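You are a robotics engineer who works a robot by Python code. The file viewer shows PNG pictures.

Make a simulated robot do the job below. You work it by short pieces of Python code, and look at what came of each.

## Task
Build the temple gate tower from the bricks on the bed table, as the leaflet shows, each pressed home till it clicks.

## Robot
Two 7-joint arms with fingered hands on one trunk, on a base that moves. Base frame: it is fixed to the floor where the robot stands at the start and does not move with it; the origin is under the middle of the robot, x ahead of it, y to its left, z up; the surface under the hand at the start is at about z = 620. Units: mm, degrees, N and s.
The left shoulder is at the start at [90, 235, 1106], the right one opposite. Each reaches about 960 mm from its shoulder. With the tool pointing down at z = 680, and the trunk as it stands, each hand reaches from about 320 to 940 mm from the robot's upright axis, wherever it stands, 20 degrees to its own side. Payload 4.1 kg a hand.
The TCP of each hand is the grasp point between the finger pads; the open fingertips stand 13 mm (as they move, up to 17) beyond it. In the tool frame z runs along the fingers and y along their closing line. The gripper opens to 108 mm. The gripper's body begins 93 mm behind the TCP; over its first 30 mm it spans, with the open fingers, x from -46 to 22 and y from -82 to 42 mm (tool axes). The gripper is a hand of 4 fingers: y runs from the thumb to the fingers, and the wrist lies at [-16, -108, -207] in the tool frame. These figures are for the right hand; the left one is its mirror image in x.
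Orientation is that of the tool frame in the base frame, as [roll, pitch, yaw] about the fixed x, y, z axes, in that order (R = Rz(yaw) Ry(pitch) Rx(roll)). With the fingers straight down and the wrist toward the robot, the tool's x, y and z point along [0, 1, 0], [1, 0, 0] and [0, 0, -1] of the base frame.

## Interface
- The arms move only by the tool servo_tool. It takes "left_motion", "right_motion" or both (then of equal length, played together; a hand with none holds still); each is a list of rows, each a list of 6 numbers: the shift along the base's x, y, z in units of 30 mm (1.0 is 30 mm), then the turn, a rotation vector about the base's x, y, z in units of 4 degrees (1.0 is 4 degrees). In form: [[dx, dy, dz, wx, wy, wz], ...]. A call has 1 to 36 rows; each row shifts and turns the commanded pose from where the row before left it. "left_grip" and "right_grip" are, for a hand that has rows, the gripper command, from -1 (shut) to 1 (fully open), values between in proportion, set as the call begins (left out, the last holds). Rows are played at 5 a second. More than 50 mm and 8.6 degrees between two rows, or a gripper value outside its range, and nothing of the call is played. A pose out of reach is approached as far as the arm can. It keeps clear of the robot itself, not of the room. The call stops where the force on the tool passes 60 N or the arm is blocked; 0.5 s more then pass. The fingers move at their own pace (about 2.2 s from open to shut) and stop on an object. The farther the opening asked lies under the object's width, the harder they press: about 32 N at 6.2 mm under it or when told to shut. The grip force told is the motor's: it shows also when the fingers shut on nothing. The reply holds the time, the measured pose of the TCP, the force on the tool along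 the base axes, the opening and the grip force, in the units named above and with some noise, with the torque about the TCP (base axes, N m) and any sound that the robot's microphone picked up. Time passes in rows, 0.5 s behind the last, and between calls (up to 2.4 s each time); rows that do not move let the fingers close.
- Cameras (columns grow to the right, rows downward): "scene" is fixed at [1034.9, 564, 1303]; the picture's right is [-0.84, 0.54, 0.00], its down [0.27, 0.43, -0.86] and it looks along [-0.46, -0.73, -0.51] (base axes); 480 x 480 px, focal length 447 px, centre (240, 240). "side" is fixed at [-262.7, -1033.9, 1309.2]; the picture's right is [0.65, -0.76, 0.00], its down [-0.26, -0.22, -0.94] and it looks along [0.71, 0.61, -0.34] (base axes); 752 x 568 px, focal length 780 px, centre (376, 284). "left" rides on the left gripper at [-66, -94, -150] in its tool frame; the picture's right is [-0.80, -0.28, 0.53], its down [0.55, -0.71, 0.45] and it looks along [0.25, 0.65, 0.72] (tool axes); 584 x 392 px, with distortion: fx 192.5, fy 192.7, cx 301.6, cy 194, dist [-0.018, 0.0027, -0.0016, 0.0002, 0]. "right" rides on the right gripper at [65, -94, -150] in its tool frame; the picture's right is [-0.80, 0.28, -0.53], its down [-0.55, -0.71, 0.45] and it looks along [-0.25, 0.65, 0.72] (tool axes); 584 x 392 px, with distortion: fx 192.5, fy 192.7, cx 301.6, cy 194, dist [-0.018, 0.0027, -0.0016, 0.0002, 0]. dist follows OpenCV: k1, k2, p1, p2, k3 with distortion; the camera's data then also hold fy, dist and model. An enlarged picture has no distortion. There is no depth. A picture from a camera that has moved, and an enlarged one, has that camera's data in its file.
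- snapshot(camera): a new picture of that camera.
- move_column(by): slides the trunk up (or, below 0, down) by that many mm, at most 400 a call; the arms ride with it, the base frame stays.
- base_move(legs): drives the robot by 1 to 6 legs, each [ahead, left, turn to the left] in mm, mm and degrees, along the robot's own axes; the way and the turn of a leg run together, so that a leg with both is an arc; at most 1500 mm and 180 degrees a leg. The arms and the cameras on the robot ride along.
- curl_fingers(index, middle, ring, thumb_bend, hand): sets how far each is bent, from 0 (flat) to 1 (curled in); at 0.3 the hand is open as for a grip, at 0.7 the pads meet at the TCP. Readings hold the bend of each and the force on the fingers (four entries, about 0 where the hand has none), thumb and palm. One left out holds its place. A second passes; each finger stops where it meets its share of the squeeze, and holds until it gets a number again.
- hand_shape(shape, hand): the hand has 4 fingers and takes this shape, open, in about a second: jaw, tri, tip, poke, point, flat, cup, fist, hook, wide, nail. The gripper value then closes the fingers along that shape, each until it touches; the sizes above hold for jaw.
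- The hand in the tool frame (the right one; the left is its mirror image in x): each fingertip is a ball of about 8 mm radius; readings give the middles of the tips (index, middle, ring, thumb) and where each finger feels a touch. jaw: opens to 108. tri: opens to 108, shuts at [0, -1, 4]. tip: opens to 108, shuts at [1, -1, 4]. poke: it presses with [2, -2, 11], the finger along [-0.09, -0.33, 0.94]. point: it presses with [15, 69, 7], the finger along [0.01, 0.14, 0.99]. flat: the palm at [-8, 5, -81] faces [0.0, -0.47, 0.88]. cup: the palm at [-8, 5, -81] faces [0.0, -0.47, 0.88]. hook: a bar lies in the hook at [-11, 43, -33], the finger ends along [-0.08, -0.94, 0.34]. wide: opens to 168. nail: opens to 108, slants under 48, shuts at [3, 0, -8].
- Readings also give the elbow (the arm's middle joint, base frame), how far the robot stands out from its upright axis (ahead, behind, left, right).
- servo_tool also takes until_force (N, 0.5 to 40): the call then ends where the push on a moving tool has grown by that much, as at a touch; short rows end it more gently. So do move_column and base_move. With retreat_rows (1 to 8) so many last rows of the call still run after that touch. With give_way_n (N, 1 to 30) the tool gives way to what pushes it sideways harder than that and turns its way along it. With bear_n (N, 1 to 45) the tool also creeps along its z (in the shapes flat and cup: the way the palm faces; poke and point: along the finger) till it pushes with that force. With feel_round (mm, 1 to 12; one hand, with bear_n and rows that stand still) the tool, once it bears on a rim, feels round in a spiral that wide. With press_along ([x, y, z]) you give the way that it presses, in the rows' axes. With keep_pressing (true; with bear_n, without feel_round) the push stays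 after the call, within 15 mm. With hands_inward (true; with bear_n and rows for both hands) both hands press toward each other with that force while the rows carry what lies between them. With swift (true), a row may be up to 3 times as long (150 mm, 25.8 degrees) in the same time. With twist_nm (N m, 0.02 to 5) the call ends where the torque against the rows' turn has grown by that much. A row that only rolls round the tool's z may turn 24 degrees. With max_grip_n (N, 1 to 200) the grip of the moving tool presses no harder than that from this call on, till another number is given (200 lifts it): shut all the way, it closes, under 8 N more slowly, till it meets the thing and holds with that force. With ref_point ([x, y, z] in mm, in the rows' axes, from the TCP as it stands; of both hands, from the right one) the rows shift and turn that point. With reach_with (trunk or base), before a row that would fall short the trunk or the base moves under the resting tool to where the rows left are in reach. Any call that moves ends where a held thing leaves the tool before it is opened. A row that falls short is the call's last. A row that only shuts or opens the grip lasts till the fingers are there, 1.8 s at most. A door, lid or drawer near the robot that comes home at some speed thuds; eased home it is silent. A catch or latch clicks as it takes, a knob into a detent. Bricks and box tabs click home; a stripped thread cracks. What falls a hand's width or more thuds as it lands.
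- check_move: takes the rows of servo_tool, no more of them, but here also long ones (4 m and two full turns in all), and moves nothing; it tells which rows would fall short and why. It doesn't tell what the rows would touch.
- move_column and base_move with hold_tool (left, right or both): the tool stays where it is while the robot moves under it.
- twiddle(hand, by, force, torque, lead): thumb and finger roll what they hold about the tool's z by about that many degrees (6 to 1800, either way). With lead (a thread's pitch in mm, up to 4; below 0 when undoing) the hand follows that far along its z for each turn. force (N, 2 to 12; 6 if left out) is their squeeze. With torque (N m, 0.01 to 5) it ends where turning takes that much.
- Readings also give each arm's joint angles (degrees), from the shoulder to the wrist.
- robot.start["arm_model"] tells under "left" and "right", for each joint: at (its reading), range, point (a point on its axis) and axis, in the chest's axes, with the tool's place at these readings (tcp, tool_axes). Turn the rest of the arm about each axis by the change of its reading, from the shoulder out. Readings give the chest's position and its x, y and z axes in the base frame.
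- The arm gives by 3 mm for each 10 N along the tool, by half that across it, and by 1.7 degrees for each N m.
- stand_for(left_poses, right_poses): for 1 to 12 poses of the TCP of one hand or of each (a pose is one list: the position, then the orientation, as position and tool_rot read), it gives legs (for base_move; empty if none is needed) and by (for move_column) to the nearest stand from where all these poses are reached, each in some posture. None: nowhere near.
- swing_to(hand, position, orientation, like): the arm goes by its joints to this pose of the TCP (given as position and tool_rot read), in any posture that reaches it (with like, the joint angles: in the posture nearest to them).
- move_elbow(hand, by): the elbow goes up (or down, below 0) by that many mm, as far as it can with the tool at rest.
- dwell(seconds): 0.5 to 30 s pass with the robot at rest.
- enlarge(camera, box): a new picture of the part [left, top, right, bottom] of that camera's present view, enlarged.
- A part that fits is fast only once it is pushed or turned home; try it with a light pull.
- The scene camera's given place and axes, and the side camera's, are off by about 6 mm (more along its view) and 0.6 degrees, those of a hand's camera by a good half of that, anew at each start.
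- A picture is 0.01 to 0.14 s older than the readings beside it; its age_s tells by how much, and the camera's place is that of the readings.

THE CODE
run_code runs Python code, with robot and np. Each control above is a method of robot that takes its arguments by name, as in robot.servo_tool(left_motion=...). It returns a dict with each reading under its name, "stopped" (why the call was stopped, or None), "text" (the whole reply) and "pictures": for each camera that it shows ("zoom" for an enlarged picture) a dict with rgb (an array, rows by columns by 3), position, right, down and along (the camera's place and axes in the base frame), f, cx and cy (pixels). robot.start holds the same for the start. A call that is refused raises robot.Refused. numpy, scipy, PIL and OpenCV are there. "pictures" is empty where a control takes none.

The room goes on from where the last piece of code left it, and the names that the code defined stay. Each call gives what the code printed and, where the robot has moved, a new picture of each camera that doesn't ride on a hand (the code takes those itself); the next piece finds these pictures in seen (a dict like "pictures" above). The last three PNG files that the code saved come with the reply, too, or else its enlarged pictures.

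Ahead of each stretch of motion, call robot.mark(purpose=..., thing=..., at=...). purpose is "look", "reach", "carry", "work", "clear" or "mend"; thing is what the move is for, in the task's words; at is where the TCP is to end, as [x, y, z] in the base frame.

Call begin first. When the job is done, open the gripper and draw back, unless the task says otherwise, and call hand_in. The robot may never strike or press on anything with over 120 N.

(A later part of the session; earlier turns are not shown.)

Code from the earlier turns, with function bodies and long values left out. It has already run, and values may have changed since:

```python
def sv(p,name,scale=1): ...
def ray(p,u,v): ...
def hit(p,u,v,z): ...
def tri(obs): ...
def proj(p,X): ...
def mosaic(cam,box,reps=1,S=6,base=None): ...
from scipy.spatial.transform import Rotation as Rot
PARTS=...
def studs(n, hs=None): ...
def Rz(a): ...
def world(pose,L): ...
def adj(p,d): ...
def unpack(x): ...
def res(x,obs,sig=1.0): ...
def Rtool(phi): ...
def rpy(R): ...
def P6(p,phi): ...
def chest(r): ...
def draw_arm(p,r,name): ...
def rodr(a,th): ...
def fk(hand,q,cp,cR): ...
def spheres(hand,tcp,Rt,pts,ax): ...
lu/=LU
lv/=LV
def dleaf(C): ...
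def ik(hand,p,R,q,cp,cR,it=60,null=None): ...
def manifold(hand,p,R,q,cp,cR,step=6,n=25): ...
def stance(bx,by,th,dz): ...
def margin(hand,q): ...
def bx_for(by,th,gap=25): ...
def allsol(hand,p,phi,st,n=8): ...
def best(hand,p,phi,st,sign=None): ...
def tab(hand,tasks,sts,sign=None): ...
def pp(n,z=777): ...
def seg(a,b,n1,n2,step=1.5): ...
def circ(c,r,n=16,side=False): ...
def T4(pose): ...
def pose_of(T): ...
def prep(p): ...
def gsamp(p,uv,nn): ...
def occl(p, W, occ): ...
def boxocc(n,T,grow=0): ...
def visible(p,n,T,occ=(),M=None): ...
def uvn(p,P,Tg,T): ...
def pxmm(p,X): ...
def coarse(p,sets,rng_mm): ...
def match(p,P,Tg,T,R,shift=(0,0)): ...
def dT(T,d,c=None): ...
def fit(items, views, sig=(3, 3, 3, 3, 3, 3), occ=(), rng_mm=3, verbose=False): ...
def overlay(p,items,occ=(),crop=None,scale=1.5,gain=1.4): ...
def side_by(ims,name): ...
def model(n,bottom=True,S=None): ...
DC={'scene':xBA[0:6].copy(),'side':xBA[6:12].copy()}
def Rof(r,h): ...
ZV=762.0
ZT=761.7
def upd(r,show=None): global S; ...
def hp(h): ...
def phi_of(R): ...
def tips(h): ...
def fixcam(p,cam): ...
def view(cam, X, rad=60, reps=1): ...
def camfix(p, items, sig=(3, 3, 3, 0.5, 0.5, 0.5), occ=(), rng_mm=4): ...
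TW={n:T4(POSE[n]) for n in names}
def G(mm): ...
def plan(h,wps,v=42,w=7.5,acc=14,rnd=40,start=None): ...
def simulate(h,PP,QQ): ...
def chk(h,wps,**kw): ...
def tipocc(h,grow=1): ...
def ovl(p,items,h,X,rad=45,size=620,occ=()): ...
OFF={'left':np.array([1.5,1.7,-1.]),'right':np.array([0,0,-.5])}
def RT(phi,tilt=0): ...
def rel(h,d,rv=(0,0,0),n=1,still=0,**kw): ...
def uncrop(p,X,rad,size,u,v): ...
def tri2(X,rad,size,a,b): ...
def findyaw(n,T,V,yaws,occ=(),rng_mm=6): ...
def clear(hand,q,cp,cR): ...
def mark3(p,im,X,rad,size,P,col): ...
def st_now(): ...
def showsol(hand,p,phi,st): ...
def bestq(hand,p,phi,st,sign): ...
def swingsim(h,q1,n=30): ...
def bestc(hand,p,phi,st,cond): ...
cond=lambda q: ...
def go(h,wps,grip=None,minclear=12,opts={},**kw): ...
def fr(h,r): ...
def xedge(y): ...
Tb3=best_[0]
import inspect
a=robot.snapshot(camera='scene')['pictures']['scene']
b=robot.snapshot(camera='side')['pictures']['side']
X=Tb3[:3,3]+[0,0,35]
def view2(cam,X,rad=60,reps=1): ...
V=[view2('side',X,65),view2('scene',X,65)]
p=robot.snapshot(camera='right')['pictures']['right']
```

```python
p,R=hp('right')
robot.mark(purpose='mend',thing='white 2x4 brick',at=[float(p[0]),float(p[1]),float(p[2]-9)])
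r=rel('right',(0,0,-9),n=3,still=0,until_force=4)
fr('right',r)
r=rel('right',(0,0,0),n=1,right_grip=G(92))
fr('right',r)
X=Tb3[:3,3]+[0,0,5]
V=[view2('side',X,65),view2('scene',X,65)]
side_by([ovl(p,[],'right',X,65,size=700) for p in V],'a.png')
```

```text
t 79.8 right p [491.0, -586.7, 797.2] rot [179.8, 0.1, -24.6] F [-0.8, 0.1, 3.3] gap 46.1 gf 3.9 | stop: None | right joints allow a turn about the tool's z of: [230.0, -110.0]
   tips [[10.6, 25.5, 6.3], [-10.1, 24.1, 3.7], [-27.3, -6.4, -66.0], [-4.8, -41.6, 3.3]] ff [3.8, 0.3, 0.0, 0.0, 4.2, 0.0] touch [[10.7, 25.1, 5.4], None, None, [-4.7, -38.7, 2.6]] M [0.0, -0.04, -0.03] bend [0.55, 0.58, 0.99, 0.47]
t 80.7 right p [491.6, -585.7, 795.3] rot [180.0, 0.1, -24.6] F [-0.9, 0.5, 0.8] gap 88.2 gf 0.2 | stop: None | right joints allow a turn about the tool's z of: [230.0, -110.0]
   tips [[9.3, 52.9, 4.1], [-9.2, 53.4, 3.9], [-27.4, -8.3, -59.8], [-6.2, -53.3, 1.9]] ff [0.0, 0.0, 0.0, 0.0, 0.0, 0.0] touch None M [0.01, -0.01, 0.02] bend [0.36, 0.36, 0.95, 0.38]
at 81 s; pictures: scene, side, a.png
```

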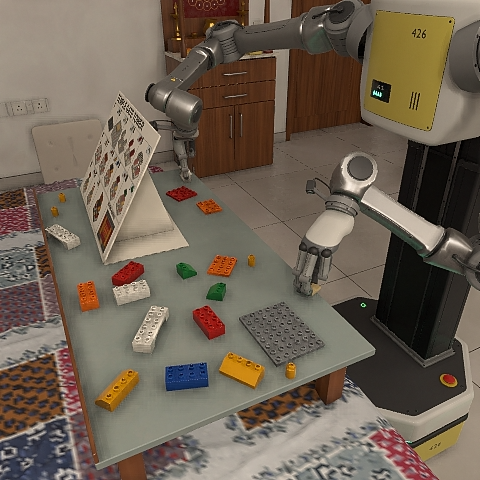

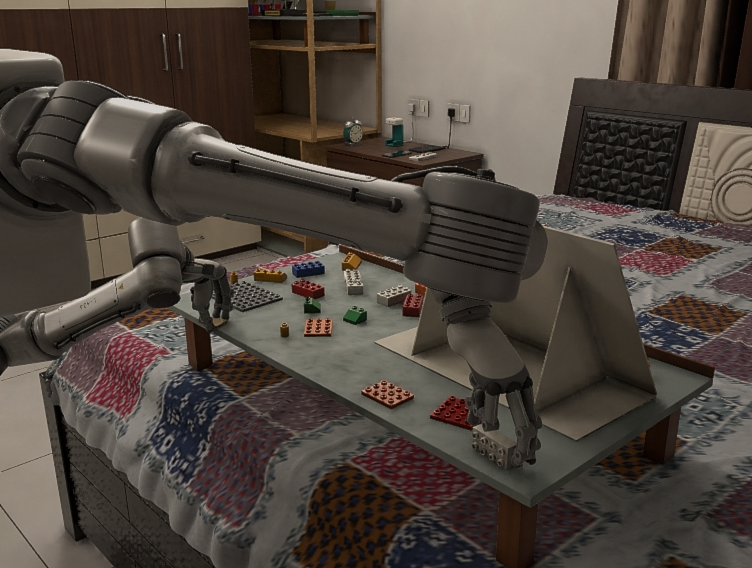

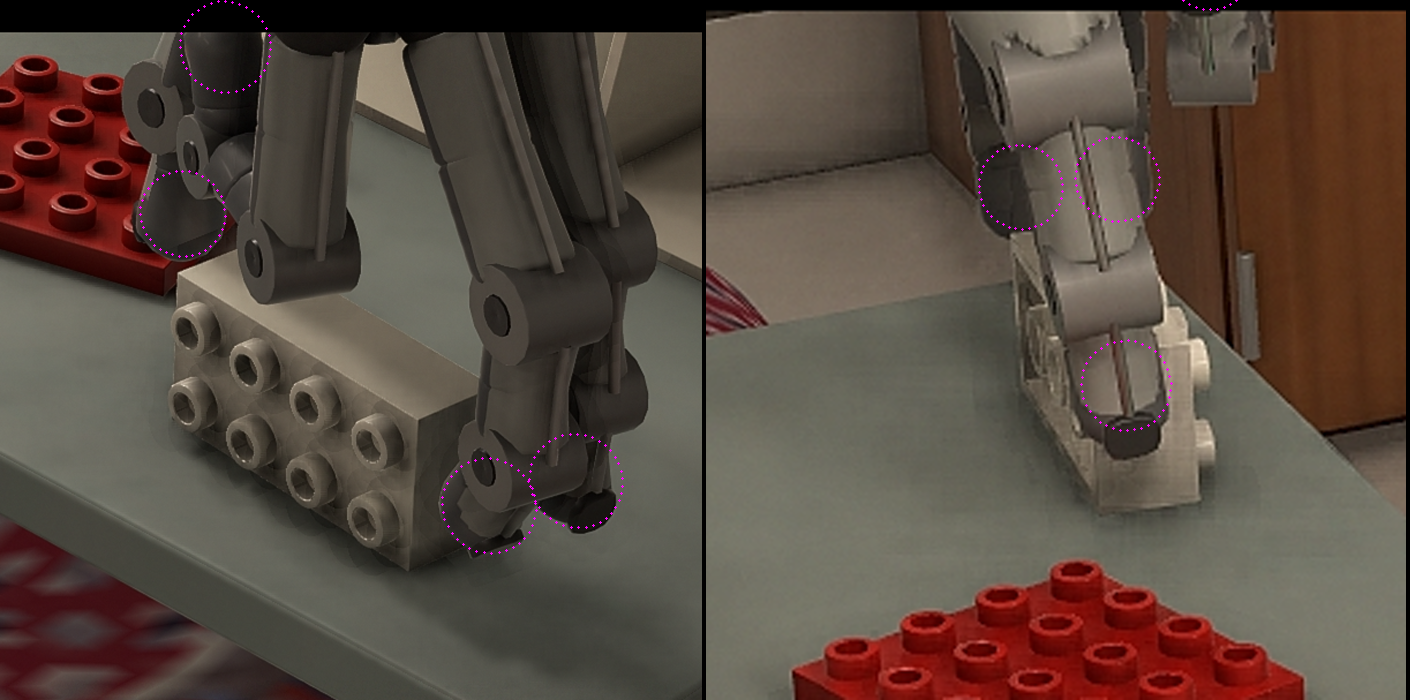

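```python
def Tside(x,y,yaw):
    # brick on its long side, local +y down; (x,y) = middle of its body
    Rz=Rot.from_euler('z',yaw,degrees=True).as_matrix();R=Rz@Rot.from_euler('x',-90,degrees=True).as_matrix()
    T=np.eye(4);T[:3,:3]=R;T[:3,3]=np.array([x,y,ZV+16])-R[:,2]*9.6;return T
X=np.array([487,-575,778.])
V=[view2('side',X,55),view2('scene',X,55),view2('right',X,55)]
bst=None
for x in (478,484,490,496):
  for yaw in (68,76,84):
    try:
        Ts,d,info=fit([('whB',Tside(x,-577,yaw))],V[:2],sig=(6,6,.5,.3,.3,8),occ=tipocc('right'),rng_mm=6)
    except Exception as e: continue
    if bst is None or info['inl']>bst[1]['inl']: bst=(Ts[0],info)
Tw=bst[0];print(Tw.round(2),bst[1])
side_by([ovl(p,[('whB',Tw)],'right',X,55) for p in V],'a.png')
```

```text
[[   0.24    0.     -0.97  499.96]
 [   0.97   -0.      0.24 -581.55]
 [  -0.     -1.     -0.    777.65]
 [   0.      0.      0.      1.  ]] {'n': 448, 'med': 0.09252693983276697, 'inl': 0.7818930041152263}
at 81 s; pictures: a.png
```

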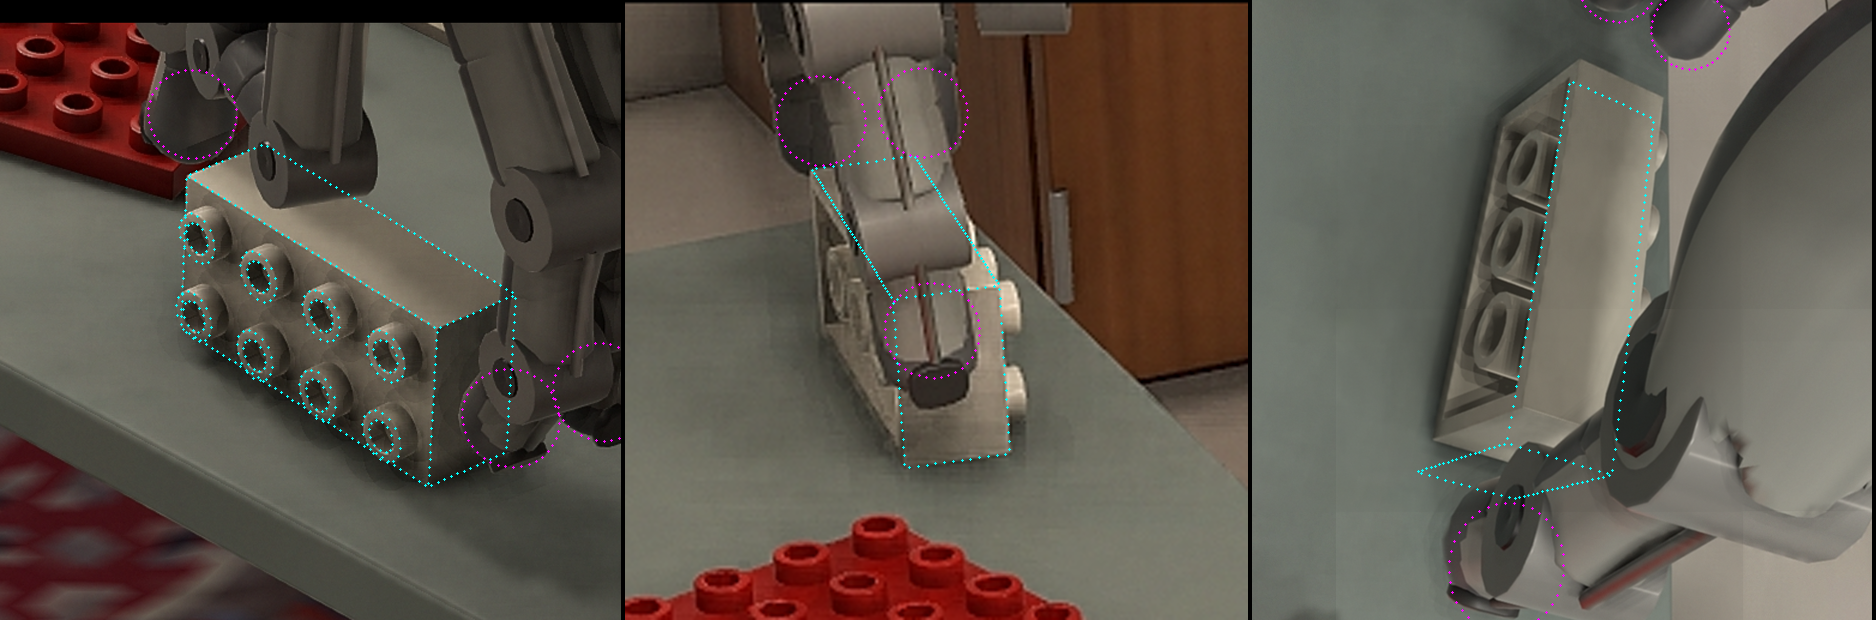

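```python
pr=view('right',np.array([[487,-575,778.],[552,-483,765]]),60)
q,d,info=camfix(pr,[('whB',Tw),('redP',TW['redP'])],sig=(5,5,5,.5,.5,.5),occ=tipocc('right'),rng_mm=8)
print(d.round(2),info,(q['position']-pr['position']).round(1),pr['position'])
side_by([ovl(q,[('whB',Tw),('redP',TW['redP'])],'right',[515,-535,770],110,size=1000)],'a.png')
```

```text
[-0.24 -6.07  5.55 -0.63 -0.34  0.65] {'n': 340, 'med': 0.15934011173939255, 'inl': 0.4031620553359684} [ 1.9  3.2 -5.5] [ 591.37 -528.42  946.36]
at 81 s; pictures: a.png
```

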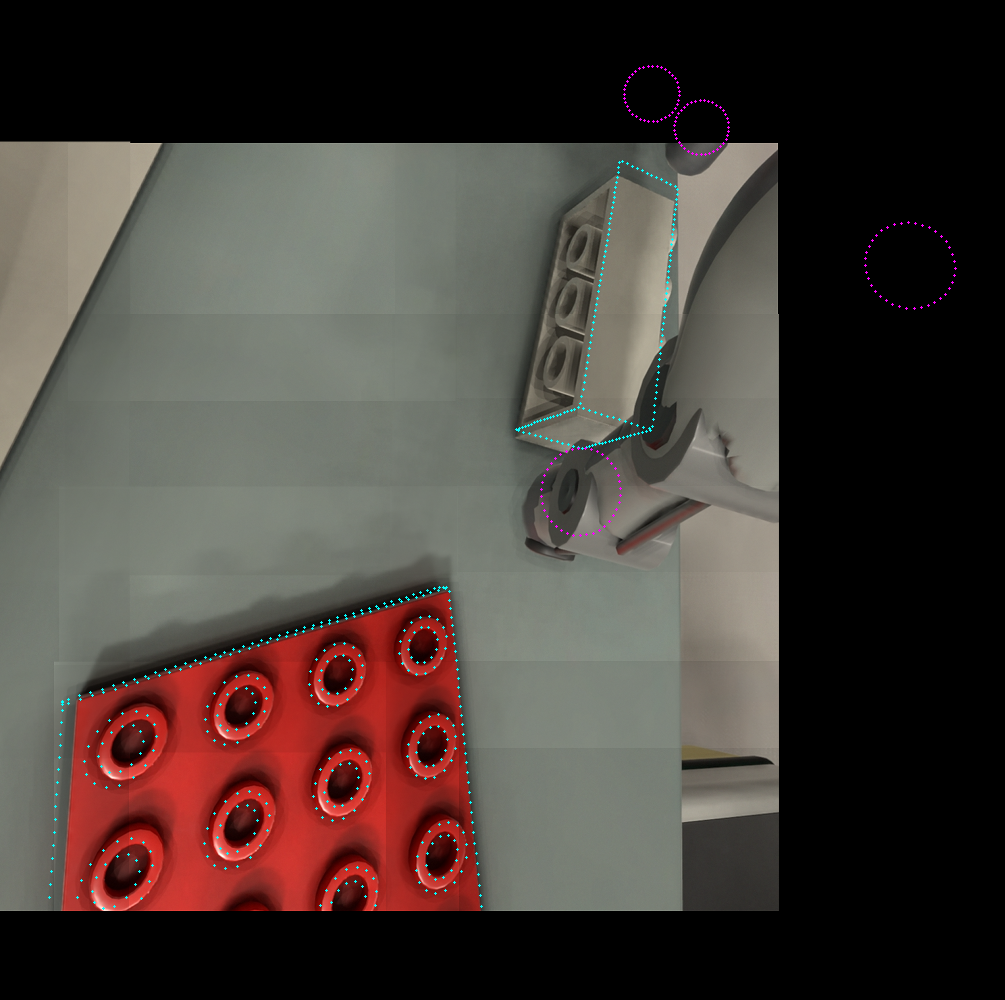

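```python
def camfix_ms(pr,items,occ,offs,sig=(5,5,5,.5,.5,.5),rng_mm=3):
    res=[]
    for o in offs:
        p2=dict(pr);p2['position']=pr['position']+np.array(o,float)
        try: q,d,info=camfix(p2,items,sig=sig,occ=occ,rng_mm=rng_mm)
        except Exception as e: continue
        res.append((info['inl'],q,info))
    res.sort(key=lambda t:-t[0]);return res
res=camfix_ms(pr,[('whB',Tw),('redP',TW['redP'])],tipocc('right'),[(a,b,c) for a in(0,3) for b in(0,3,6) for c in(-2,1,4)])
for s,q,info in res[:6]:
    Rq=np.array([q['right'],q['down'],q['along']]).T@np.array([pr['right'],pr['down'],pr['along']])
    print(round(s,2),(q['position']-pr['position']).round(1),np.degrees(Rot.from_matrix(Rq).as_rotvec()).round(2),info)
q=res[0][1]
side_by([ovl(q,[('whB',Tw),('redP',TW['redP'])],'right',[515,-535,770],90,size=1000)],'a.png')
```

```text
0.86 [ 3.6  5.9 -0.1] [-0.22  0.18  0.02] {'n': 526, 'med': 0.09105569688310049, 'inl': 0.8633879781420765}
0.86 [ 3.6  5.9 -0.1] [-0.22  0.18  0.02] {'n': 526, 'med': 0.08742057916008987, 'inl': 0.8597449908925319}
0.86 [ 3.6  5.9 -0.2] [-0.23  0.18  0.02] {'n': 514, 'med': 0.07831248860531378, 'inl': 0.8576709796672828}
0.85 [ 3.6  5.9 -0.1] [-0.23  0.17  0.02] {'n': 512, 'med': 0.09070965697157851, 'inl': 0.8547486033519553}
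0.85 [ 3.5  5.9 -0.1] [-0.22  0.16  0.02] {'n': 502, 'med': 0.08506669492446471, 'inl': 0.8528301886792453}
0.85 [ 3.6  5.9 -0.2] [-0.23  0.19  0.02] {'n': 526, 'med': 0.09478297089591592, 'inl': 0.8527827648114902}
at 81 s; pictures: a.png
```

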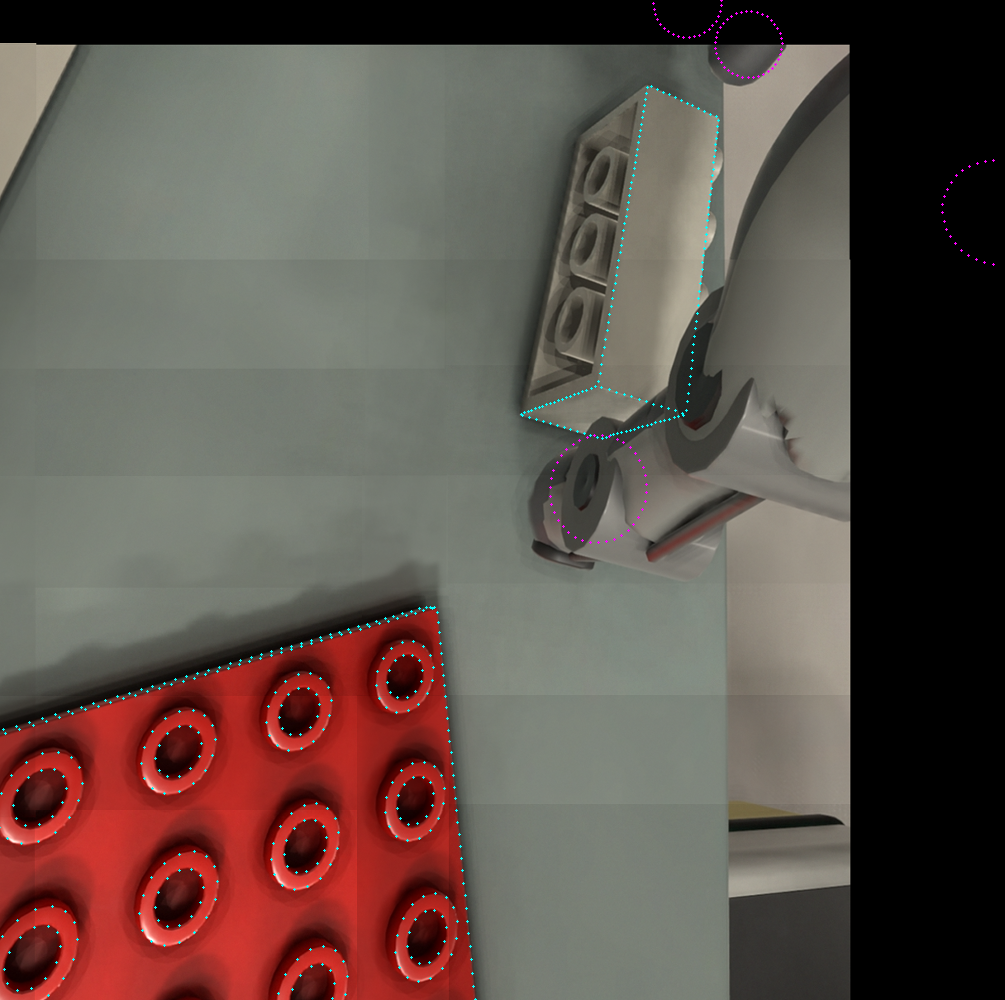

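```python
R=hp('right')[1]
DC['right']=DC['right']+np.r_[R.T@np.array([2.0,4.6,0.5]),R.T@np.array([-.22,.18,.02])]
OFF['right']=np.array([1.6,1.3,-.6]);TW['whB']=Tw
def RL(phi,lean): return Rtool(phi)@Rot.from_euler('y',lean,degrees=True).as_matrix()
phi=np.degrees(np.arctan2(-Tw[1,0],-Tw[0,0]));print(phi)
Rg=RL(phi,80);print(Rg.round(2))
c=Tw[:3,3]+Tw[:3,2]*12.0;c[2]=ZT+19.0
Pg=c-Rg[:,2]*4-OFF['right']; print(Pg)
p0,R0=hp('right')
wps=[(Pg+[0,0,12]-Rg[:,2]*2,RL(phi,45)),(Pg+[0,0,3],Rg)]
chk('right',wps)
rows,PP,QQ=plan('right',wps)
def edge_d(X,r):
    h=(xedge(X[1])-X[0])*np.sin(np.radians(83));v=X[2]-ZT
    return (np.hypot(max(h,0),max(v,0)) if (h>0 or v>0) else max(h,v))-r
for p,R in list(zip(PP,QQ))+[(Pg,Rg)]:
    print([round(edge_d(p+OFF['right']+R@np.array(o),r),1) for o,r in [((-22,18,-41.7),9.5),((-32,18,-41.7),9.5),((-9.2,53,4),8),((-12,55,-12),8),((-6,-53,2),8)]],end=' ')
# placement
Tb=TW['base'];print()
for u in(-48,48):
    P=Tb[:3,3]+Tb[:3,:3]@[u,0,6.4+4.2+16]
    for ph in(-5,175):
        wp=[(Pg+[0,0,60],Rg),(np.array([560,-350,900.]),RL(-60 if ph<0 else -150,20)),(P+[0,0,40],RL(ph,-10))]
        rows,PP,QQ=plan('right',wps+wp);print(u,ph,len(rows),simulate('right',PP,QQ))
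```

```text
-103.82648644797456
[[ 0.17 -0.24  0.96]
 [-0.04 -0.97 -0.24]
 [ 0.98  0.   -0.17]]
[ 482.88 -579.04  781.99]
14 rows {'clear': 42, 'margin': 2, 'ok': False, 'other': 258, 'q': array([  73.,   38., -145.,  113., -160.,  113.,   84.])}
every row is in reach
right fingertips at the last pose, as now bent (base frame): [[476.0, -632.0, 794.0], [473.0, -631.0, 776.0], [424.0, -556.0, 770.0], [497.0, -528.0, 780.0]]
[np.float64(65.2), np.float64(65.3), np.float64(21.0), np.float64(37.0), np.float64(23.0)] [np.float64(64.4), np.float64(64.1), np.float64(20.5), np.float64(36.4), np.float64(22.9)] [np.float64(62.4), np.float64(61.4), np.float64(19.5), np.float64(35.1), np.float64(22.7)] [np.float64(59.0), np.float64(57.2), np.float64(18.1), np.float64(33.1), np.float64(22.3)] [np.float64(54.9), np.float64(52.8), np.float64(16.8), np.float64(30.9), np.float64(21.7)] [np.float64(50.8), np.float64(48.4), np.float64(15.8), np.float64(28.9), np.float64(21.0)] [np.float64(46.8), np.float64(44.1), np.float64(15.1), np.float64(27.0), np.float64(20.1)] [np.float64(42.8), np.float64(39.9), np.float64(14.7), np.float64(25.1), np.float64(19.1)] [np.float64(37.9), np.float64(34.8), np.float64(13.8), np.float64(22.6), np.float64(17.5)] [np.float64(31.6), np.float64(28.4), np.float64(11.7), np.float64(18.8), np.float64(15.5)] [np.float64(25.1), np.float64(21.9), np.float64(9.7), np.float64(14.8), np.float64(13.4)] [np.float64(18.6), np.float64(16.0), np.float64(7.7), np.float64(11.0), np.float64(11.4)] [np.float64(13.3), np.float64(11.6), np.float64(6.2), np.float64(7.7), np.float64(9.8)] [np.float64(10.2), np.float64(9.6), np.float64(5.3), np.float64(5.7), np.float64(8.8)] [np.float64(9.1), np.float64(8.9), np.float64(4.9), np.float64(5.0), np.float64(8.4)] [np.float64(8.0), np.float64(8.9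), np.float64(1.9), np.float64(2.0), np.float64(5.4)] 
-48 -5 35 {'clear': 42, 'margin': 2, 'ok': False, 'other': 47, 'q': array([ 117.,  -11., -125.,   62.,  -85.,   53.,  -86.])}
-48 175 36 {'clear': 1, 'margin': 2, 'ok': False, 'other': 56, 'q': array([  94.,  -15., -145.,   14.,   35.,  100.,   21.])}
48 -5 38 {'clear': 42, 'margin': 2, 'ok': False, 'other': 42, 'q': array([ 106.,  -21., -112.,   33.,  -91.,   65., -101.])}
48 175 38 {'clear': 9, 'margin': 2, 'ok': False, 'other': 49, 'q': array([ 112.,   -8., -145.,   52.,   74.,   97.,   -1.])}
at 81 s; pictures: scene, side
```

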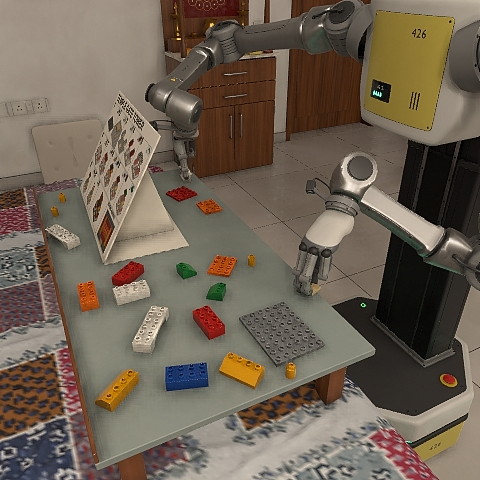

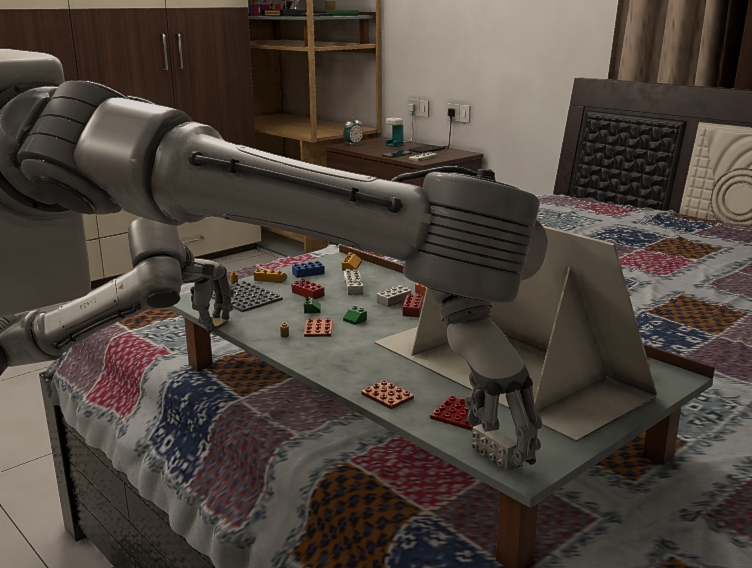

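```python
_Rtool=Rtool
def Rtool(phi):
    if not np.isscalar(phi) and np.ndim(phi)==2: return np.array(phi)
    c,s=np.cos(np.radians(phi)),np.sin(np.radians(phi))
    return np.array([[-s,c,0],[c,s,0],[0,0,-1.]])
st=st_now()
for ln in (0,30,55,80):
    print('lean',ln);showsol('right',Pg,RL(phi,ln),st)
print('place');P=Tb[:3,3]+Tb[:3,:3]@[-48,0,6.4+4.2+16];showsol('right',P,RL(-5,-10),st)
print(Tb[:3,:3].round(2),P)
```

```text
lean 0
 branch 17
Traceback (most recent call last):
  File "code78", line 8, in <module>
    print('lean',ln);showsol('right',Pg,RL(phi,ln),st)
                     ~~~~~~~^^^^^^^^^^^^^^^^^^^^^^^^^^
  File "code54", line 9, in showsol
    print('   ',q.round(),'elbow',fk(hand,q,cp,cR)[2][3].round(),'clear',round(clear(hand,q,cp,cR)))
                                                                               ~~~~~^^^^^^^^^^^^^^
  File "code45", line 4, in clear
    C,r=spheres(hand,*fk(hand,q,cp,cR));d=dleaf(C)-r
                                          ~~~~~^^^
  File "code14", line 25, in dleaf
    d=C-LB0;a=d@lu;b=d@lv;c=d@ln
                            ~^~~
ValueError: matmul: Input operand 1 does not have enough dimensions (has 0, gufunc core with signature (n?,k),(k,m?)->(n?,m?) requires 1)
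at 81 s; pictures: none, as the robot has not moved
```

```python
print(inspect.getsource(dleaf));print(lu,lv,np.cross(lu,lv))
import types,builtins
used=set()
def names(co):
    s=set(co.co_names)
    for c_ in co.co_consts:
        if isinstance(c_,types.CodeType): s|=names(c_)
    return s
for k_,f_ in list(globals().items()):
    if isinstance(f_,types.FunctionType) and f_.__code__.co_filename.startswith('code'): used|=names(f_.__code__)
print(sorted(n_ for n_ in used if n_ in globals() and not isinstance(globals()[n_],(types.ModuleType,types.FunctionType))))
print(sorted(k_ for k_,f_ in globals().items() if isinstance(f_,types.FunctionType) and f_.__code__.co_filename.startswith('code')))
```

```text
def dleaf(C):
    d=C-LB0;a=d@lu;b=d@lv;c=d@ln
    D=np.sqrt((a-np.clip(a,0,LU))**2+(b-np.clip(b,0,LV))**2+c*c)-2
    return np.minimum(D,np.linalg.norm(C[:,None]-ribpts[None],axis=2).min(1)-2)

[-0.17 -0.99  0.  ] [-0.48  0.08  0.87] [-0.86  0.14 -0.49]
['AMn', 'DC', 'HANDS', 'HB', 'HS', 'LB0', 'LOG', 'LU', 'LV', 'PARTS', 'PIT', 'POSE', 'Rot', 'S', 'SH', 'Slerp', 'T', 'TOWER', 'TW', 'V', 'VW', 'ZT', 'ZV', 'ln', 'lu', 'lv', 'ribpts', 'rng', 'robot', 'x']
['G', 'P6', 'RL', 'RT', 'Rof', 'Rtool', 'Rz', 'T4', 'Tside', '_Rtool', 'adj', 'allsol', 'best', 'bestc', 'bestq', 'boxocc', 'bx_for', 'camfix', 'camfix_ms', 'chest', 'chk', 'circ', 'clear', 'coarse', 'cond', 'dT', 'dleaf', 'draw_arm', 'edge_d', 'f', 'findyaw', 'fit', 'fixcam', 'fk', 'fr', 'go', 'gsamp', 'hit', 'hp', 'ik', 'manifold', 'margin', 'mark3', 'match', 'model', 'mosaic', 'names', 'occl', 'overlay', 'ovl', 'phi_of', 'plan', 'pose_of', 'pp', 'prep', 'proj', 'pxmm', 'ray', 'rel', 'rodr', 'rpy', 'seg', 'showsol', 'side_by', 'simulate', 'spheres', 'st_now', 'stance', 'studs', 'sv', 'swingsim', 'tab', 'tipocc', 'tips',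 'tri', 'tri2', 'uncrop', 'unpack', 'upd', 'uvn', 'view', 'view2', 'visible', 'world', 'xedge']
at 81 s; pictures: none, as the robot has not moved
```

```python
ln=np.cross(lu,lv)
st=st_now()
for le in (0,30,55,80):
    print('lean',le);showsol('right',Pg,RL(phi,le),st)
print('place');P=Tb[:3,3]+Tb[:3,:3]@[-48,0,6.4+4.2+16];showsol('right',P,RL(-5,-10),st)
print(Tb[:3,:3].round(2),P)
```

```text
lean 0
 branch 17
    [  28.   66.  -38.  108. -138.  113.  -49.] elbow [ 230. -668. 1046.] clear 79
    [  36.   70.  -50.  107. -132.  108.  -43.] elbow [ 247. -675. 1083.] clear 74
    [  44.   73.  -63.  107. -127.  102.  -39.] elbow [ 265. -676. 1117.] clear 70
    [  54.   75.  -76.  106. -123.   97.  -35.] elbow [ 282. -673. 1148.] clear 67
    [  63.   75.  -89.  106. -119.   91.  -31.] elbow [ 301. -666. 1177.] clear 65
    [  73.   74. -103.  105. -115.   86.  -28.] elbow [ 321. -656. 1205.] clear 63
    [  82.   71. -116.  105. -112.   79.  -25.] elbow [ 343. -640. 1232.] clear 61
    [  90.   67. -129.  104. -108.   72.  -22.] elbow [ 367. -618. 1259.] clear 60
    [  97.   61. -141.  104. -103.   64.  -20.] elbow [ 394. -588. 1283.] clear 59
 branch 6
    [  27.  -20.   52.  126.  121.   91. -150.] elbow [ 302. -221.  851.] clear 86
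    [  24.  -17.   46.  125.  123.   96. -148.] elbow [ 287. -241.  837.] clear 86
    [  21.  -13.   41.  125.  125.  100. -145.] elbow [ 272. -264.  826.] clear 86
    [  18.   -9.   37.  124.  128.  105. -142.] elbow [ 258. -289.  817.] clear 86
    [  15.   -5.   33.  124.  131.  109. -138.] elbow [ 244. -316.  811.] clear 86
    [  14.   -0.   29.  123.  134.  113. -135.] elbow [ 232. -344.  807.] clear 86
 branch 8
    [  28.   68.  -55.  124.   45. -113.  154.] elbow [ 223. -671. 1048.] clear 86
    [  32.   71.  -61.  124.   48. -110.  157.] elbow [ 231. -676. 1069.] clear 86
    [  37.   73.  -67.  125.   50. -107.  160.] elbow [ 240. -679. 1089.] clear 86
    [  42.   74.  -73.  125.   52. -104.  162.] elbow [ 249. -680. 1108.] clear 86
    [  47.   75.  -79.  125.   53. -101.  164.] elbow [ 259. -680. 1126.] clear 86
    [ 52.  76. -86. 126.  54. -99. 166.] elbow [ 268. -678. 1142.] clear 86
    [ 57.  76. -92. 126.  55. -96. 168.] elbow [ 277. -676. 1158.] clear 86
    [ 62.  76. -99. 126.  57. -93. 169.] elbow [ 287. -673. 1174.] clear 86
 branch 7
    [ 31. -21.  45. 105. -65. -88.  50.] elbow [ 320. -215.  863.] clear 77
    [ 27. -18.  40. 105. -62. -92.  52.] elbow [ 307. -232.  850.] clear 74
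    [ 24. -15.  34. 105. -59. -96.  54.] elbow [ 294. -250.  839.] clear 71
    [  21.  -11.   29.  105.  -56. -100.   57.] elbow [ 280. -270.  829.] clear 70
    [  19.   -8.   24.  106.  -52. -104.   60.] elbow [ 268. -291.  821.] clear 70
    [  17.   -4.   19.  106.  -48. -108.   63.] elbow [ 256. -314.  815.] clear 71
    [  15.   -0.   15.  107.  -44. -112.   67.] elbow [ 244. -337.  811.] clear 71
lean 30
 branch 20
    [  6. -18.  25. 120. -44. -76.  73.] elbow [ 194. -221.  811.] clear 96
    [ -1.  -5.  11. 120. -39. -85.  86.] elbow [ 144. -296.  791.] clear 96
    [ -5.   9.  -1. 121. -32. -94. 101.] elbow [ 106. -385.  794.] clear 95
    [  -6.   25.  -12.  123.  -23. -101.  116.] elbow [  87. -474.  821.] clear 96
    [  -4.   39.  -23.  125.  -13. -105.  133.] elbow [  87. -554.  868.] clear 96
    [  -0.   53.  -34.  127.   -3. -107.  149.] elbow [ 105. -618.  928.] clear 96
    [   8.   65.  -49.  130.    6. -105.  165.] elbow [ 137. -661.  994.] clear 96
lean 55
 branch 13
    [  11.   69.  -69.  125.  -19.  -99. -166.] elbow [ 137. -671. 1014.] clear 85
    [  20.   72.  -82.  126.  -15. -101. -159.] elbow [ 169. -680. 1041.] clear 85
    [  30.   73.  -94.  126.  -12. -102. -151.] elbow [ 200. -683. 1066.] clear 85
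    [  40.   74. -107.  127.   -9. -103. -145.] elbow [ 232. -681. 1089.] clear 85
    [  50.   72. -120.  128.   -6. -103. -137.] elbow [ 265. -675. 1110.] clear 85
    [  60.   70. -132.  128.   -2. -103. -130.] elbow [ 300. -663. 1131.] clear 85
    [  68.   65. -144.  129.    2. -102. -121.] elbow [ 338. -644. 1150.] clear 85
 branch 15
    [ -9. -20.  20. 120. -41. -45.  94.] elbow [ 110. -197.  810.] clear 80
    [-13. -12.  12. 119. -43. -51. 105.] elbow [  74. -243.  799.] clear 82
    [-16.  -2.   4. 119. -44. -57. 116.] elbow [  43. -299.  796.] clear 85
    [-17.   8.  -4. 119. -44. -64. 127.] elbow [  20. -361.  802.] clear 85
    [-18.  19. -11. 119. -42. -70. 137.] elbow [   9. -426.  818.] clear 85
    [-17.  29. -19. 119. -39. -77. 147.] elbow [   9. -488.  842.] clear 85
    [-14.  40. -27. 120. -36. -83. 157.] elbow [  21. -544.  873.] clear 85
    [-11.  49. -36. 121. -32. -89. 167.] elbow [  42. -592.  909.] clear 85
lean 80
 branch 14
    [  32.   65. -106.  112.  -28. -112. -129.] elbow [ 225. -661. 1025.] clear 81
    [  23.   65.  -94.  111.  -33. -109. -135.] elbow [ 189. -661. 1006.] clear 81
    [  14.   64.  -81.  110.  -39. -104. -142.] elbow [ 154. -656.  987.] clear 81
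    [   6.   61.  -69.  109.  -44.  -99. -148.] elbow [ 118. -645.  965.] clear 81
    [  -2.   57.  -57.  108.  -49.  -93. -154.] elbow [  82. -626.  941.] clear 81
    [  -9.   51.  -46.  107.  -54.  -86. -160.] elbow [  48. -599.  915.] clear 81
    [ -14.   44.  -35.  106.  -60.  -78. -166.] elbow [  17. -562.  888.] clear 81
 branch 27
    [-20. -15.  31. 120. 161.  16. -79.] elbow [  33. -226.  809.] clear 81
    [-23.  -6.  21. 123. 142.  26. -55.] elbow [   1. -274.  808.] clear 81
    [-24.  10.   7. 125. 130.  43. -34.] elbow [ -29. -366.  818.] clear 81
    [-22.  29.  -8. 125. 128.  63. -18.] elbow [ -26. -484.  853.] clear 81
    [-14.  47. -26. 125. 131.  82.  -5.] elbow [  25. -585.  907.] clear 81
    [  1.  60. -47. 125. 138.  97.   8.] elbow [ 102. -644.  964.] clear 81
    [ 19.  66. -71. 124. 147. 108.  21.] elbow [ 182. -664. 1010.] clear 81
place
 branch 18
    [  66.   -6.  -62.   68. -162.   94. -111.] elbow [ 466. -229. 1016.] clear 120
    [  77.   -4.  -75.   65. -145.   88. -101.] elbow [ 489. -224. 1074.] clear 120
    [  87.   -4.  -89.   62. -129.   79.  -92.] elbow [ 497. -205. 1130.] clear 120
    [  98.   -6. -104.   60. -113.   69.  -87.] elbow [ 492. -174. 1181.] clear 120
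    [ 107.  -11. -119.   59.  -97.   58.  -84.] elbow [ 474. -136. 1220.] clear 120
    [ 116.  -16. -133.   59.  -79.   47.  -84.] elbow [ 447.  -97. 1245.] clear 120
 branch 22
    [ 42. -20. -53.  68. -14. -96.  60.] elbow [ 356. -166.  911.] clear 113
    [ 51. -13. -65.  72.   3. -98.  72.] elbow [ 402. -203.  936.] clear 110
    [ 61.  -7. -77.  76.  19. -97.  85.] elbow [ 445. -228.  981.] clear 120
    [ 73.  -3. -89.  79.  35. -92.  97.] elbow [ 480. -235. 1043.] clear 120
    [  85.   -2. -101.   82.   49.  -83.  108.] elbow [ 499. -222. 1115.] clear 120
    [  98.   -5. -114.   83.   61.  -70.  118.] elbow [ 496. -186. 1184.] clear 120
    [ 111.  -10. -126.   84.   73.  -56.  124.] elbow [ 471. -134. 1239.] clear 120
    [ 122.  -19. -137.   84.   85.  -40.  129.] elbow [ 427.  -75. 1267.] clear 120
 branch 1
    [  43.  -18.  -35.   75.  160.   97. -139.] elbow [ 371. -183.  916.] clear 116
[[ 0.09 -1.    0.  ]
 [ 1.    0.09  0.  ]
 [ 0.    0.    1.  ]] [656.27  66.02 788.62]
at 81 s; pictures: none, as the robot has not moved
```

```python
robot.mark(purpose='mend',thing='white 2x4 brick',at=[490,-580,781])
r=upd(robot.hand_shape(shape='tip',hand='right'),'right');fr('right',r)
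st=st_now()
for P_,ph,le in [((560,-250,785),-10,-55),((560,-250,785),-50,-55),((540,-250,785),-100,-50),((560,-250,785),-10,0)]:
    print(P_,ph,le);showsol('right',P_,RL(ph,le),st)
```

```text
t 81.6 right p [491.8, -585.8, 795.3] rot [180.0, 0.1, -24.6] F [0.7, 0.4, 0.7] gap 100.1 gf 0.0 | stop: None | 
   tips [[1.7, 61.1, 2.9], [-10.0, -3.6, -45.7], [-27.4, -8.3, -59.8], [-7.6, -61.1, 2.6]] ff [0.0, 0.1, 0.1, 0.1, 0.0, 0.0] touch None M [-0.01, -0.01, 0.02] bend [0.31, 0.9, 0.95, 0.31]
(560, -250, 785) -10 -55
 branch 10
    [  83.   14. -107.   92. -130.  113.  -95.] elbow [ 514. -329. 1128.] clear 60
    [  87.   12. -111.   92. -125.  109.  -92.] elbow [ 517. -313. 1146.] clear 60
    [  90.   10. -115.   91. -120.  105.  -90.] elbow [ 518. -294. 1163.] clear 60
    [  94.    8. -120.   90. -116.  101.  -87.] elbow [ 517. -275. 1179.] clear 60
    [  97.    5. -124.   90. -111.   96.  -85.] elbow [ 514. -253. 1194.] clear 60
    [ 100.    2. -128.   89. -107.   91.  -84.] elbow [ 510. -231. 1208.] clear 60
    [ 104.   -1. -133.   89. -103.   86.  -83.] elbow [ 503. -208. 1220.] clear 60
    [ 107.   -4. -137.   89.  -98.   82.  -82.] elbow [ 495. -185. 1229.] clear 60
    [ 110.   -7. -141.   89.  -94.   76.  -81.] elbow [ 484. -161. 1237.] clear 60
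    [ 112.  -11. -145.   88.  -89.   71.  -81.] elbow [ 473. -138. 1242.] clear 60
 branch 5
    [  6. -18. -32.  89. -74. -91.   9.] elbow [ 189. -196.  818.] clear 38
    [  8. -14. -36.  89. -70. -96.  11.] elbow [ 201. -219.  813.] clear 38
    [  11.  -10.  -40.   89.  -65. -100.   12.] elbow [ 215. -241.  811.] clear 39
    [  13.   -7.  -44.   90.  -60. -105.   15.] elbow [ 229. -263.  811.] clear 40
    [  16.   -4.  -48.   91.  -56. -109.   17.] elbow [ 245. -283.  813.] clear 41
 branch 8
    [  85.   15. -119.  112.   58. -113.  109.] elbow [ 515. -337. 1134.] clear 60
    [  89.   13. -123.  112.   62. -108.  112.] elbow [ 518. -317. 1156.] clear 60
    [  93.   10. -127.  112.   66. -103.  114.] elbow [ 519. -294. 1178.] clear 60
    [  97.    7. -130.  112.   69.  -98.  116.] elbow [ 517. -269. 1197.] clear 60
    [ 101.    4. -134.  112.   72.  -93.  118.] elbow [ 512. -243. 1215.] clear 60
    [ 105.    1. -137.  112.   75.  -87.  120.] elbow [ 504. -215. 1229.] clear 60
    [ 108.   -3. -140.  112.   78.  -81.  121.] elbow [ 494. -187. 1241.] clear 60
    [ 112.   -7. -143.  112.   81.  -75.  122.] elbow [ 481. -158. 1250.] clear 60
(560, -250, 785) -50 -55
 branch 7
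    [  85.   10. -111.   63.  -99.  113.  -86.] elbow [ 514. -301. 1127.] clear 56
    [  88.    8. -116.   63.  -94.  109.  -86.] elbow [ 515. -289. 1140.] clear 59
    [  90.    7. -122.   63.  -89.  106.  -86.] elbow [ 515. -276. 1153.] clear 60
    [  93.    5. -127.   63.  -83.  102.  -86.] elbow [ 515. -262. 1165.] clear 60
    [  95.    3. -132.   63.  -78.   98.  -87.] elbow [ 513. -246. 1176.] clear 60
    [  98.    1. -137.   63.  -73.   95.  -87.] elbow [ 510. -231. 1185.] clear 60
    [ 100.   -2. -142.   63.  -67.   91.  -89.] elbow [ 506. -214. 1193.] clear 60
(540, -250, 785) -100 -50
 branch 6
    [  82.   18. -115.   52.  -64.  111.  -61.] elbow [ 511. -361. 1120.] clear -25
    [  84.   17. -121.   53.  -59.  109.  -62.] elbow [ 514. -352. 1132.] clear -25
    [  87.   16. -127.   53.  -54.  106.  -64.] elbow [ 516. -342. 1144.] clear -26
    [  89.   14. -133.   54.  -49.  103.  -66.] elbow [ 518. -330. 1155.] clear -27
    [  91.   12. -139.   54.  -43.  101.  -68.] elbow [ 519. -318. 1164.] clear -28
    [  93.   10. -145.   55.  -38.   98.  -70.] elbow [ 519. -304. 1173.] clear -28
 branch 9
    [  80.   21. -100.   75.  117. -113.  145.] elbow [ 509. -377. 1120.] clear 31
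    [  83.   19. -106.   75.  121. -109.  143.] elbow [ 513. -365. 1138.] clear 31
    [  87.   18. -112.   74.  125. -106.  140.] elbow [ 517. -350. 1153.] clear 31
    [  90.   16. -117.   74.  129. -102.  138.] elbow [ 519. -333. 1167.] clear 31
    [  92.   13. -123.   73.  134.  -99.  135.] elbow [ 520. -315. 1179.] clear 31
    [  95.   11. -128.   72.  138.  -96.  131.] elbow [ 519. -295. 1189.] clear 31
    [  97.    8. -133.   71.  143.  -94.  128.] elbow [ 518. -275. 1196.] clear 31
    [  99.    5. -138.   70.  148.  -92.  125.] elbow [ 515. -255. 1200.] clear 31
    [ 100.    2. -143.   69.  153.  -90.  121.] elbow [ 511. -235. 1203.] clear 31
(560, -250, 785) -10 0
 branch 21
    [  33.   39.  -44.  123. -160.   95. -116.] elbow [ 318. -550.  935.] clear 81
    [  46.   45.  -59.  122. -153.   90. -101.] elbow [ 365. -571. 1006.] clear 81
    [  60.   48.  -76.  122. -149.   84.  -88.] elbow [ 407. -568. 1077.] clear 81
    [  74.   47.  -93.  121. -145.   77.  -74.] elbow [ 445. -543. 1148.] clear 81
    [  88.   42. -109.  120. -143.   70.  -61.] elbow [ 476. -496. 1214.] clear 81
    [ 100.   34. -124.  120. -142.   62.  -46.] elbow [ 497. -426. 1270.] clear 81
    [ 110.   22. -136.  119. -143.   54.  -29.] elbow [ 503. -338. 1309.] clear 81
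 branch 29
    [  2. -19. -18. 120. -28. -90.   8.] elbow [ 171. -195.  815.] clear 81
    [  7.   2. -31. 123. -17. -97.  31.] elbow [ 188. -324.  796.] clear 81
    [ 15.  20. -44. 126.  -5. -99.  54.] elbow [ 231. -442.  826.] clear 81
    [ 28.  36. -60. 128.   6. -97.  76.] elbow [ 289. -530.  898.] clear 81
    [ 45.  46. -80. 130.  13. -91.  97.] elbow [ 353. -572.  992.] clear 81
    [  64.   49. -102.  131.   17.  -83.  115.] elbow [ 410. -570. 1090.] clear 81
    [  83.   45. -124.  131.   18.  -74.  134.] elbow [ 458. -527. 1184.] clear 81
    [ 100.   35. -143.  130.   16.  -64.  155.] elbow [ 491. -445. 1265.] clear 81
at 82 s; pictures: scene, side
```

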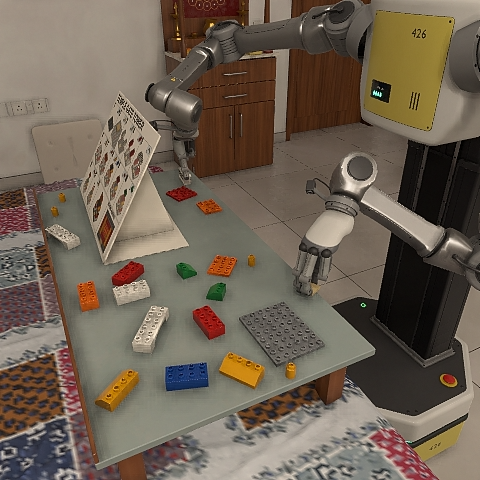

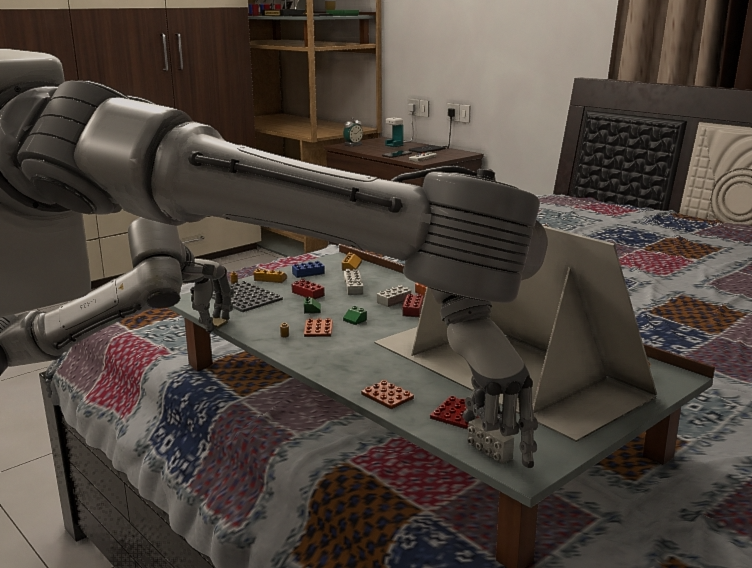

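```python
for le in (10,15,20,25):
    b_=[q for M in allsol('right',Pg,RL(-108.5,le),st,n=14) for q in M if q[5]>0 and q[4]<0]
    print(le,len(b_),[q.round() for q in b_[::max(1,len(b_)//3)]])
Rg=Rot.from_rotvec(np.radians(15)*(-Tw[:3,0])).as_matrix()@RL(-108.5,0);print(Rg.round(2))
c=Tw[:3,3]+Tw[:3,2]*10.3;c[2]=ZT+17
Pg=c-Rg@np.array([-1.5,0,3.4])-OFF['right'];print(Pg)
chk('right',[(Pg,Rg)])
```

```text
10 18 [array([  23.,   65.,  -33.,  113., -144.,  113.,  -40.]), array([  48.,   75.,  -71.,  111., -129.,   98.,  -23.]), array([  77.,   73., -110.,  110., -120.,   82.,  -12.])]
15 19 [array([  19.,   64.,  -30.,  116., -150.,  113.,  -39.]), array([  44.,   75.,  -66.,  115., -135.,   99.,  -20.]), array([  73.,   74., -106.,  113., -126.,   85.,   -7.]), array([  97.,   59., -143.,  111., -117.,   64.,    7.])]
20 19 [array([  16.,   64.,  -28.,  119., -154.,  112.,  -37.]), array([  41.,   75.,  -65.,  117., -140.,  100.,  -16.]), array([  71.,   74., -104.,  116., -131.,   87.,   -2.]), array([  96.,   60., -141.,  114., -123.,   68.,   15.])]
25 19 [array([  14.,   64.,  -28.,  122., -159.,  110.,  -33.]), array([  40.,   75.,  -65.,  120., -145.,  100.,  -12.]), array([  69.,   74., -104.,  118., -136.,   88.,    4.]), array([  94.,   59., -140.,  116., -129.,   71.,   23.])]
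[[ 0.92 -0.31  0.25]
 [-0.31 -0.95 -0.06]
 [ 0.26 -0.02 -0.97]]
[ 488.87 -580.64  782.97]
5 rows {'clear': 42, 'margin': 10, 'ok': True, 'other': 326, 'q': array([  44.,   75.,  -65.,  113., -134.,   98.,  -22.])}
every row is in reach
right fingertips at the last pose, as now bent (base frame): [[472.0, -639.0, 780.0], [469.0, -570.0, 831.0], [452.0, -560.0, 835.0], [503.0, -520.0, 781.0]]
at 84 s; pictures: scene, side
```

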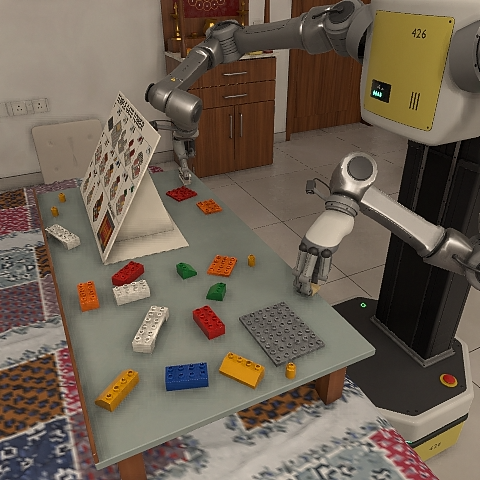

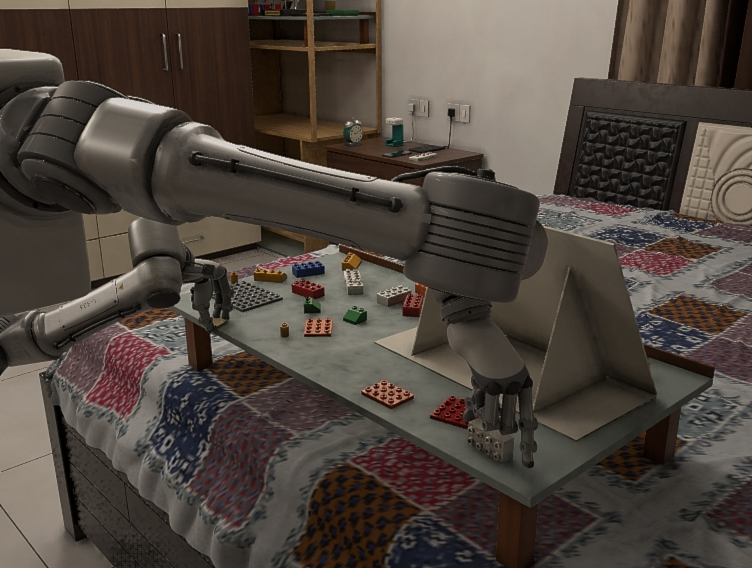

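```python
def Rlean(le): return Rot.from_rotvec(np.radians(le)*(-Tw[:3,0])).as_matrix()@RL(-108.5,0)
Rg=Rlean(40)
Pg=c-Rg@np.array([-1.5,0,3.4])-OFF['right'];print(Pg)
wps=[(Pg,Rg)]
rows,PP,QQ=plan('right',wps+[(Pg+[0,0,12],Rg),(c+[0,0,10],Rlean(-25))]);print(simulate('right',PP,QQ))
rows,PP,QQ=plan('right',wps);sm=simulate('right',PP,QQ);print(sm)
if sm['ok'] and sm['margin']>4:
    r=go('right',wps,grip=72,opts=dict(until_force=5));fr('right',r)
    X=c
    V=[view2('side',X,55),view2('scene',X,55),view2('right',X,55)]
    side_by([ovl(p,[('whB',Tw)],'right',X,55) for p in V],'a.png')
    print(((tips('right')+OFF['right']-Tw[:3,3])@Tw[:3,:3]).round(1))
```

```text
[ 487.31 -580.26  782.87]
{'clear': -12, 'margin': 2, 'ok': True, 'other': 300, 'q': array([  55.,   64.,  -71.,   83., -113.,  113.,  -57.])}
{'clear': 42, 'margin': 5, 'ok': True, 'other': 298, 'q': array([  37.,   76.,  -67.,  125., -159.,   98.,    1.])}
t 87.9 right p [487.2, -579.6, 784.2] rot [-176.4, -39.8, -19.5] F [0.2, -0.3, -0.6] gap 73.8 gf 0.0 | stop: None | right joints allow a turn about the tool's z of: [360.0, -10.0]
   err [ 0.11 -0.66 -1.33] q [36.3, 76.0, -66.9, 126.1, -159.4, 98.2, 1.0] clear 93 sim 42
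   tips [[-0.5, 43.6, 4.1], [-10.1, -3.9, -52.1], [-27.4, -8.3, -59.8], [-5.1, -43.6, 3.7]] ff [0.0, 0.1, 0.0, 0.0, 0.1, 0.0] touch None M [-0.03, 0.03, -0.02] bend [0.43, 0.93, 0.95, 0.43]
[[-43.   -0.4  11.9]
 [  5.2 -39.7  52.5]
 [ 10.9 -34.8  70.4]
 [ 44.3  -2.   10.6]]
at 88 s; pictures: scene, side, a.png
```

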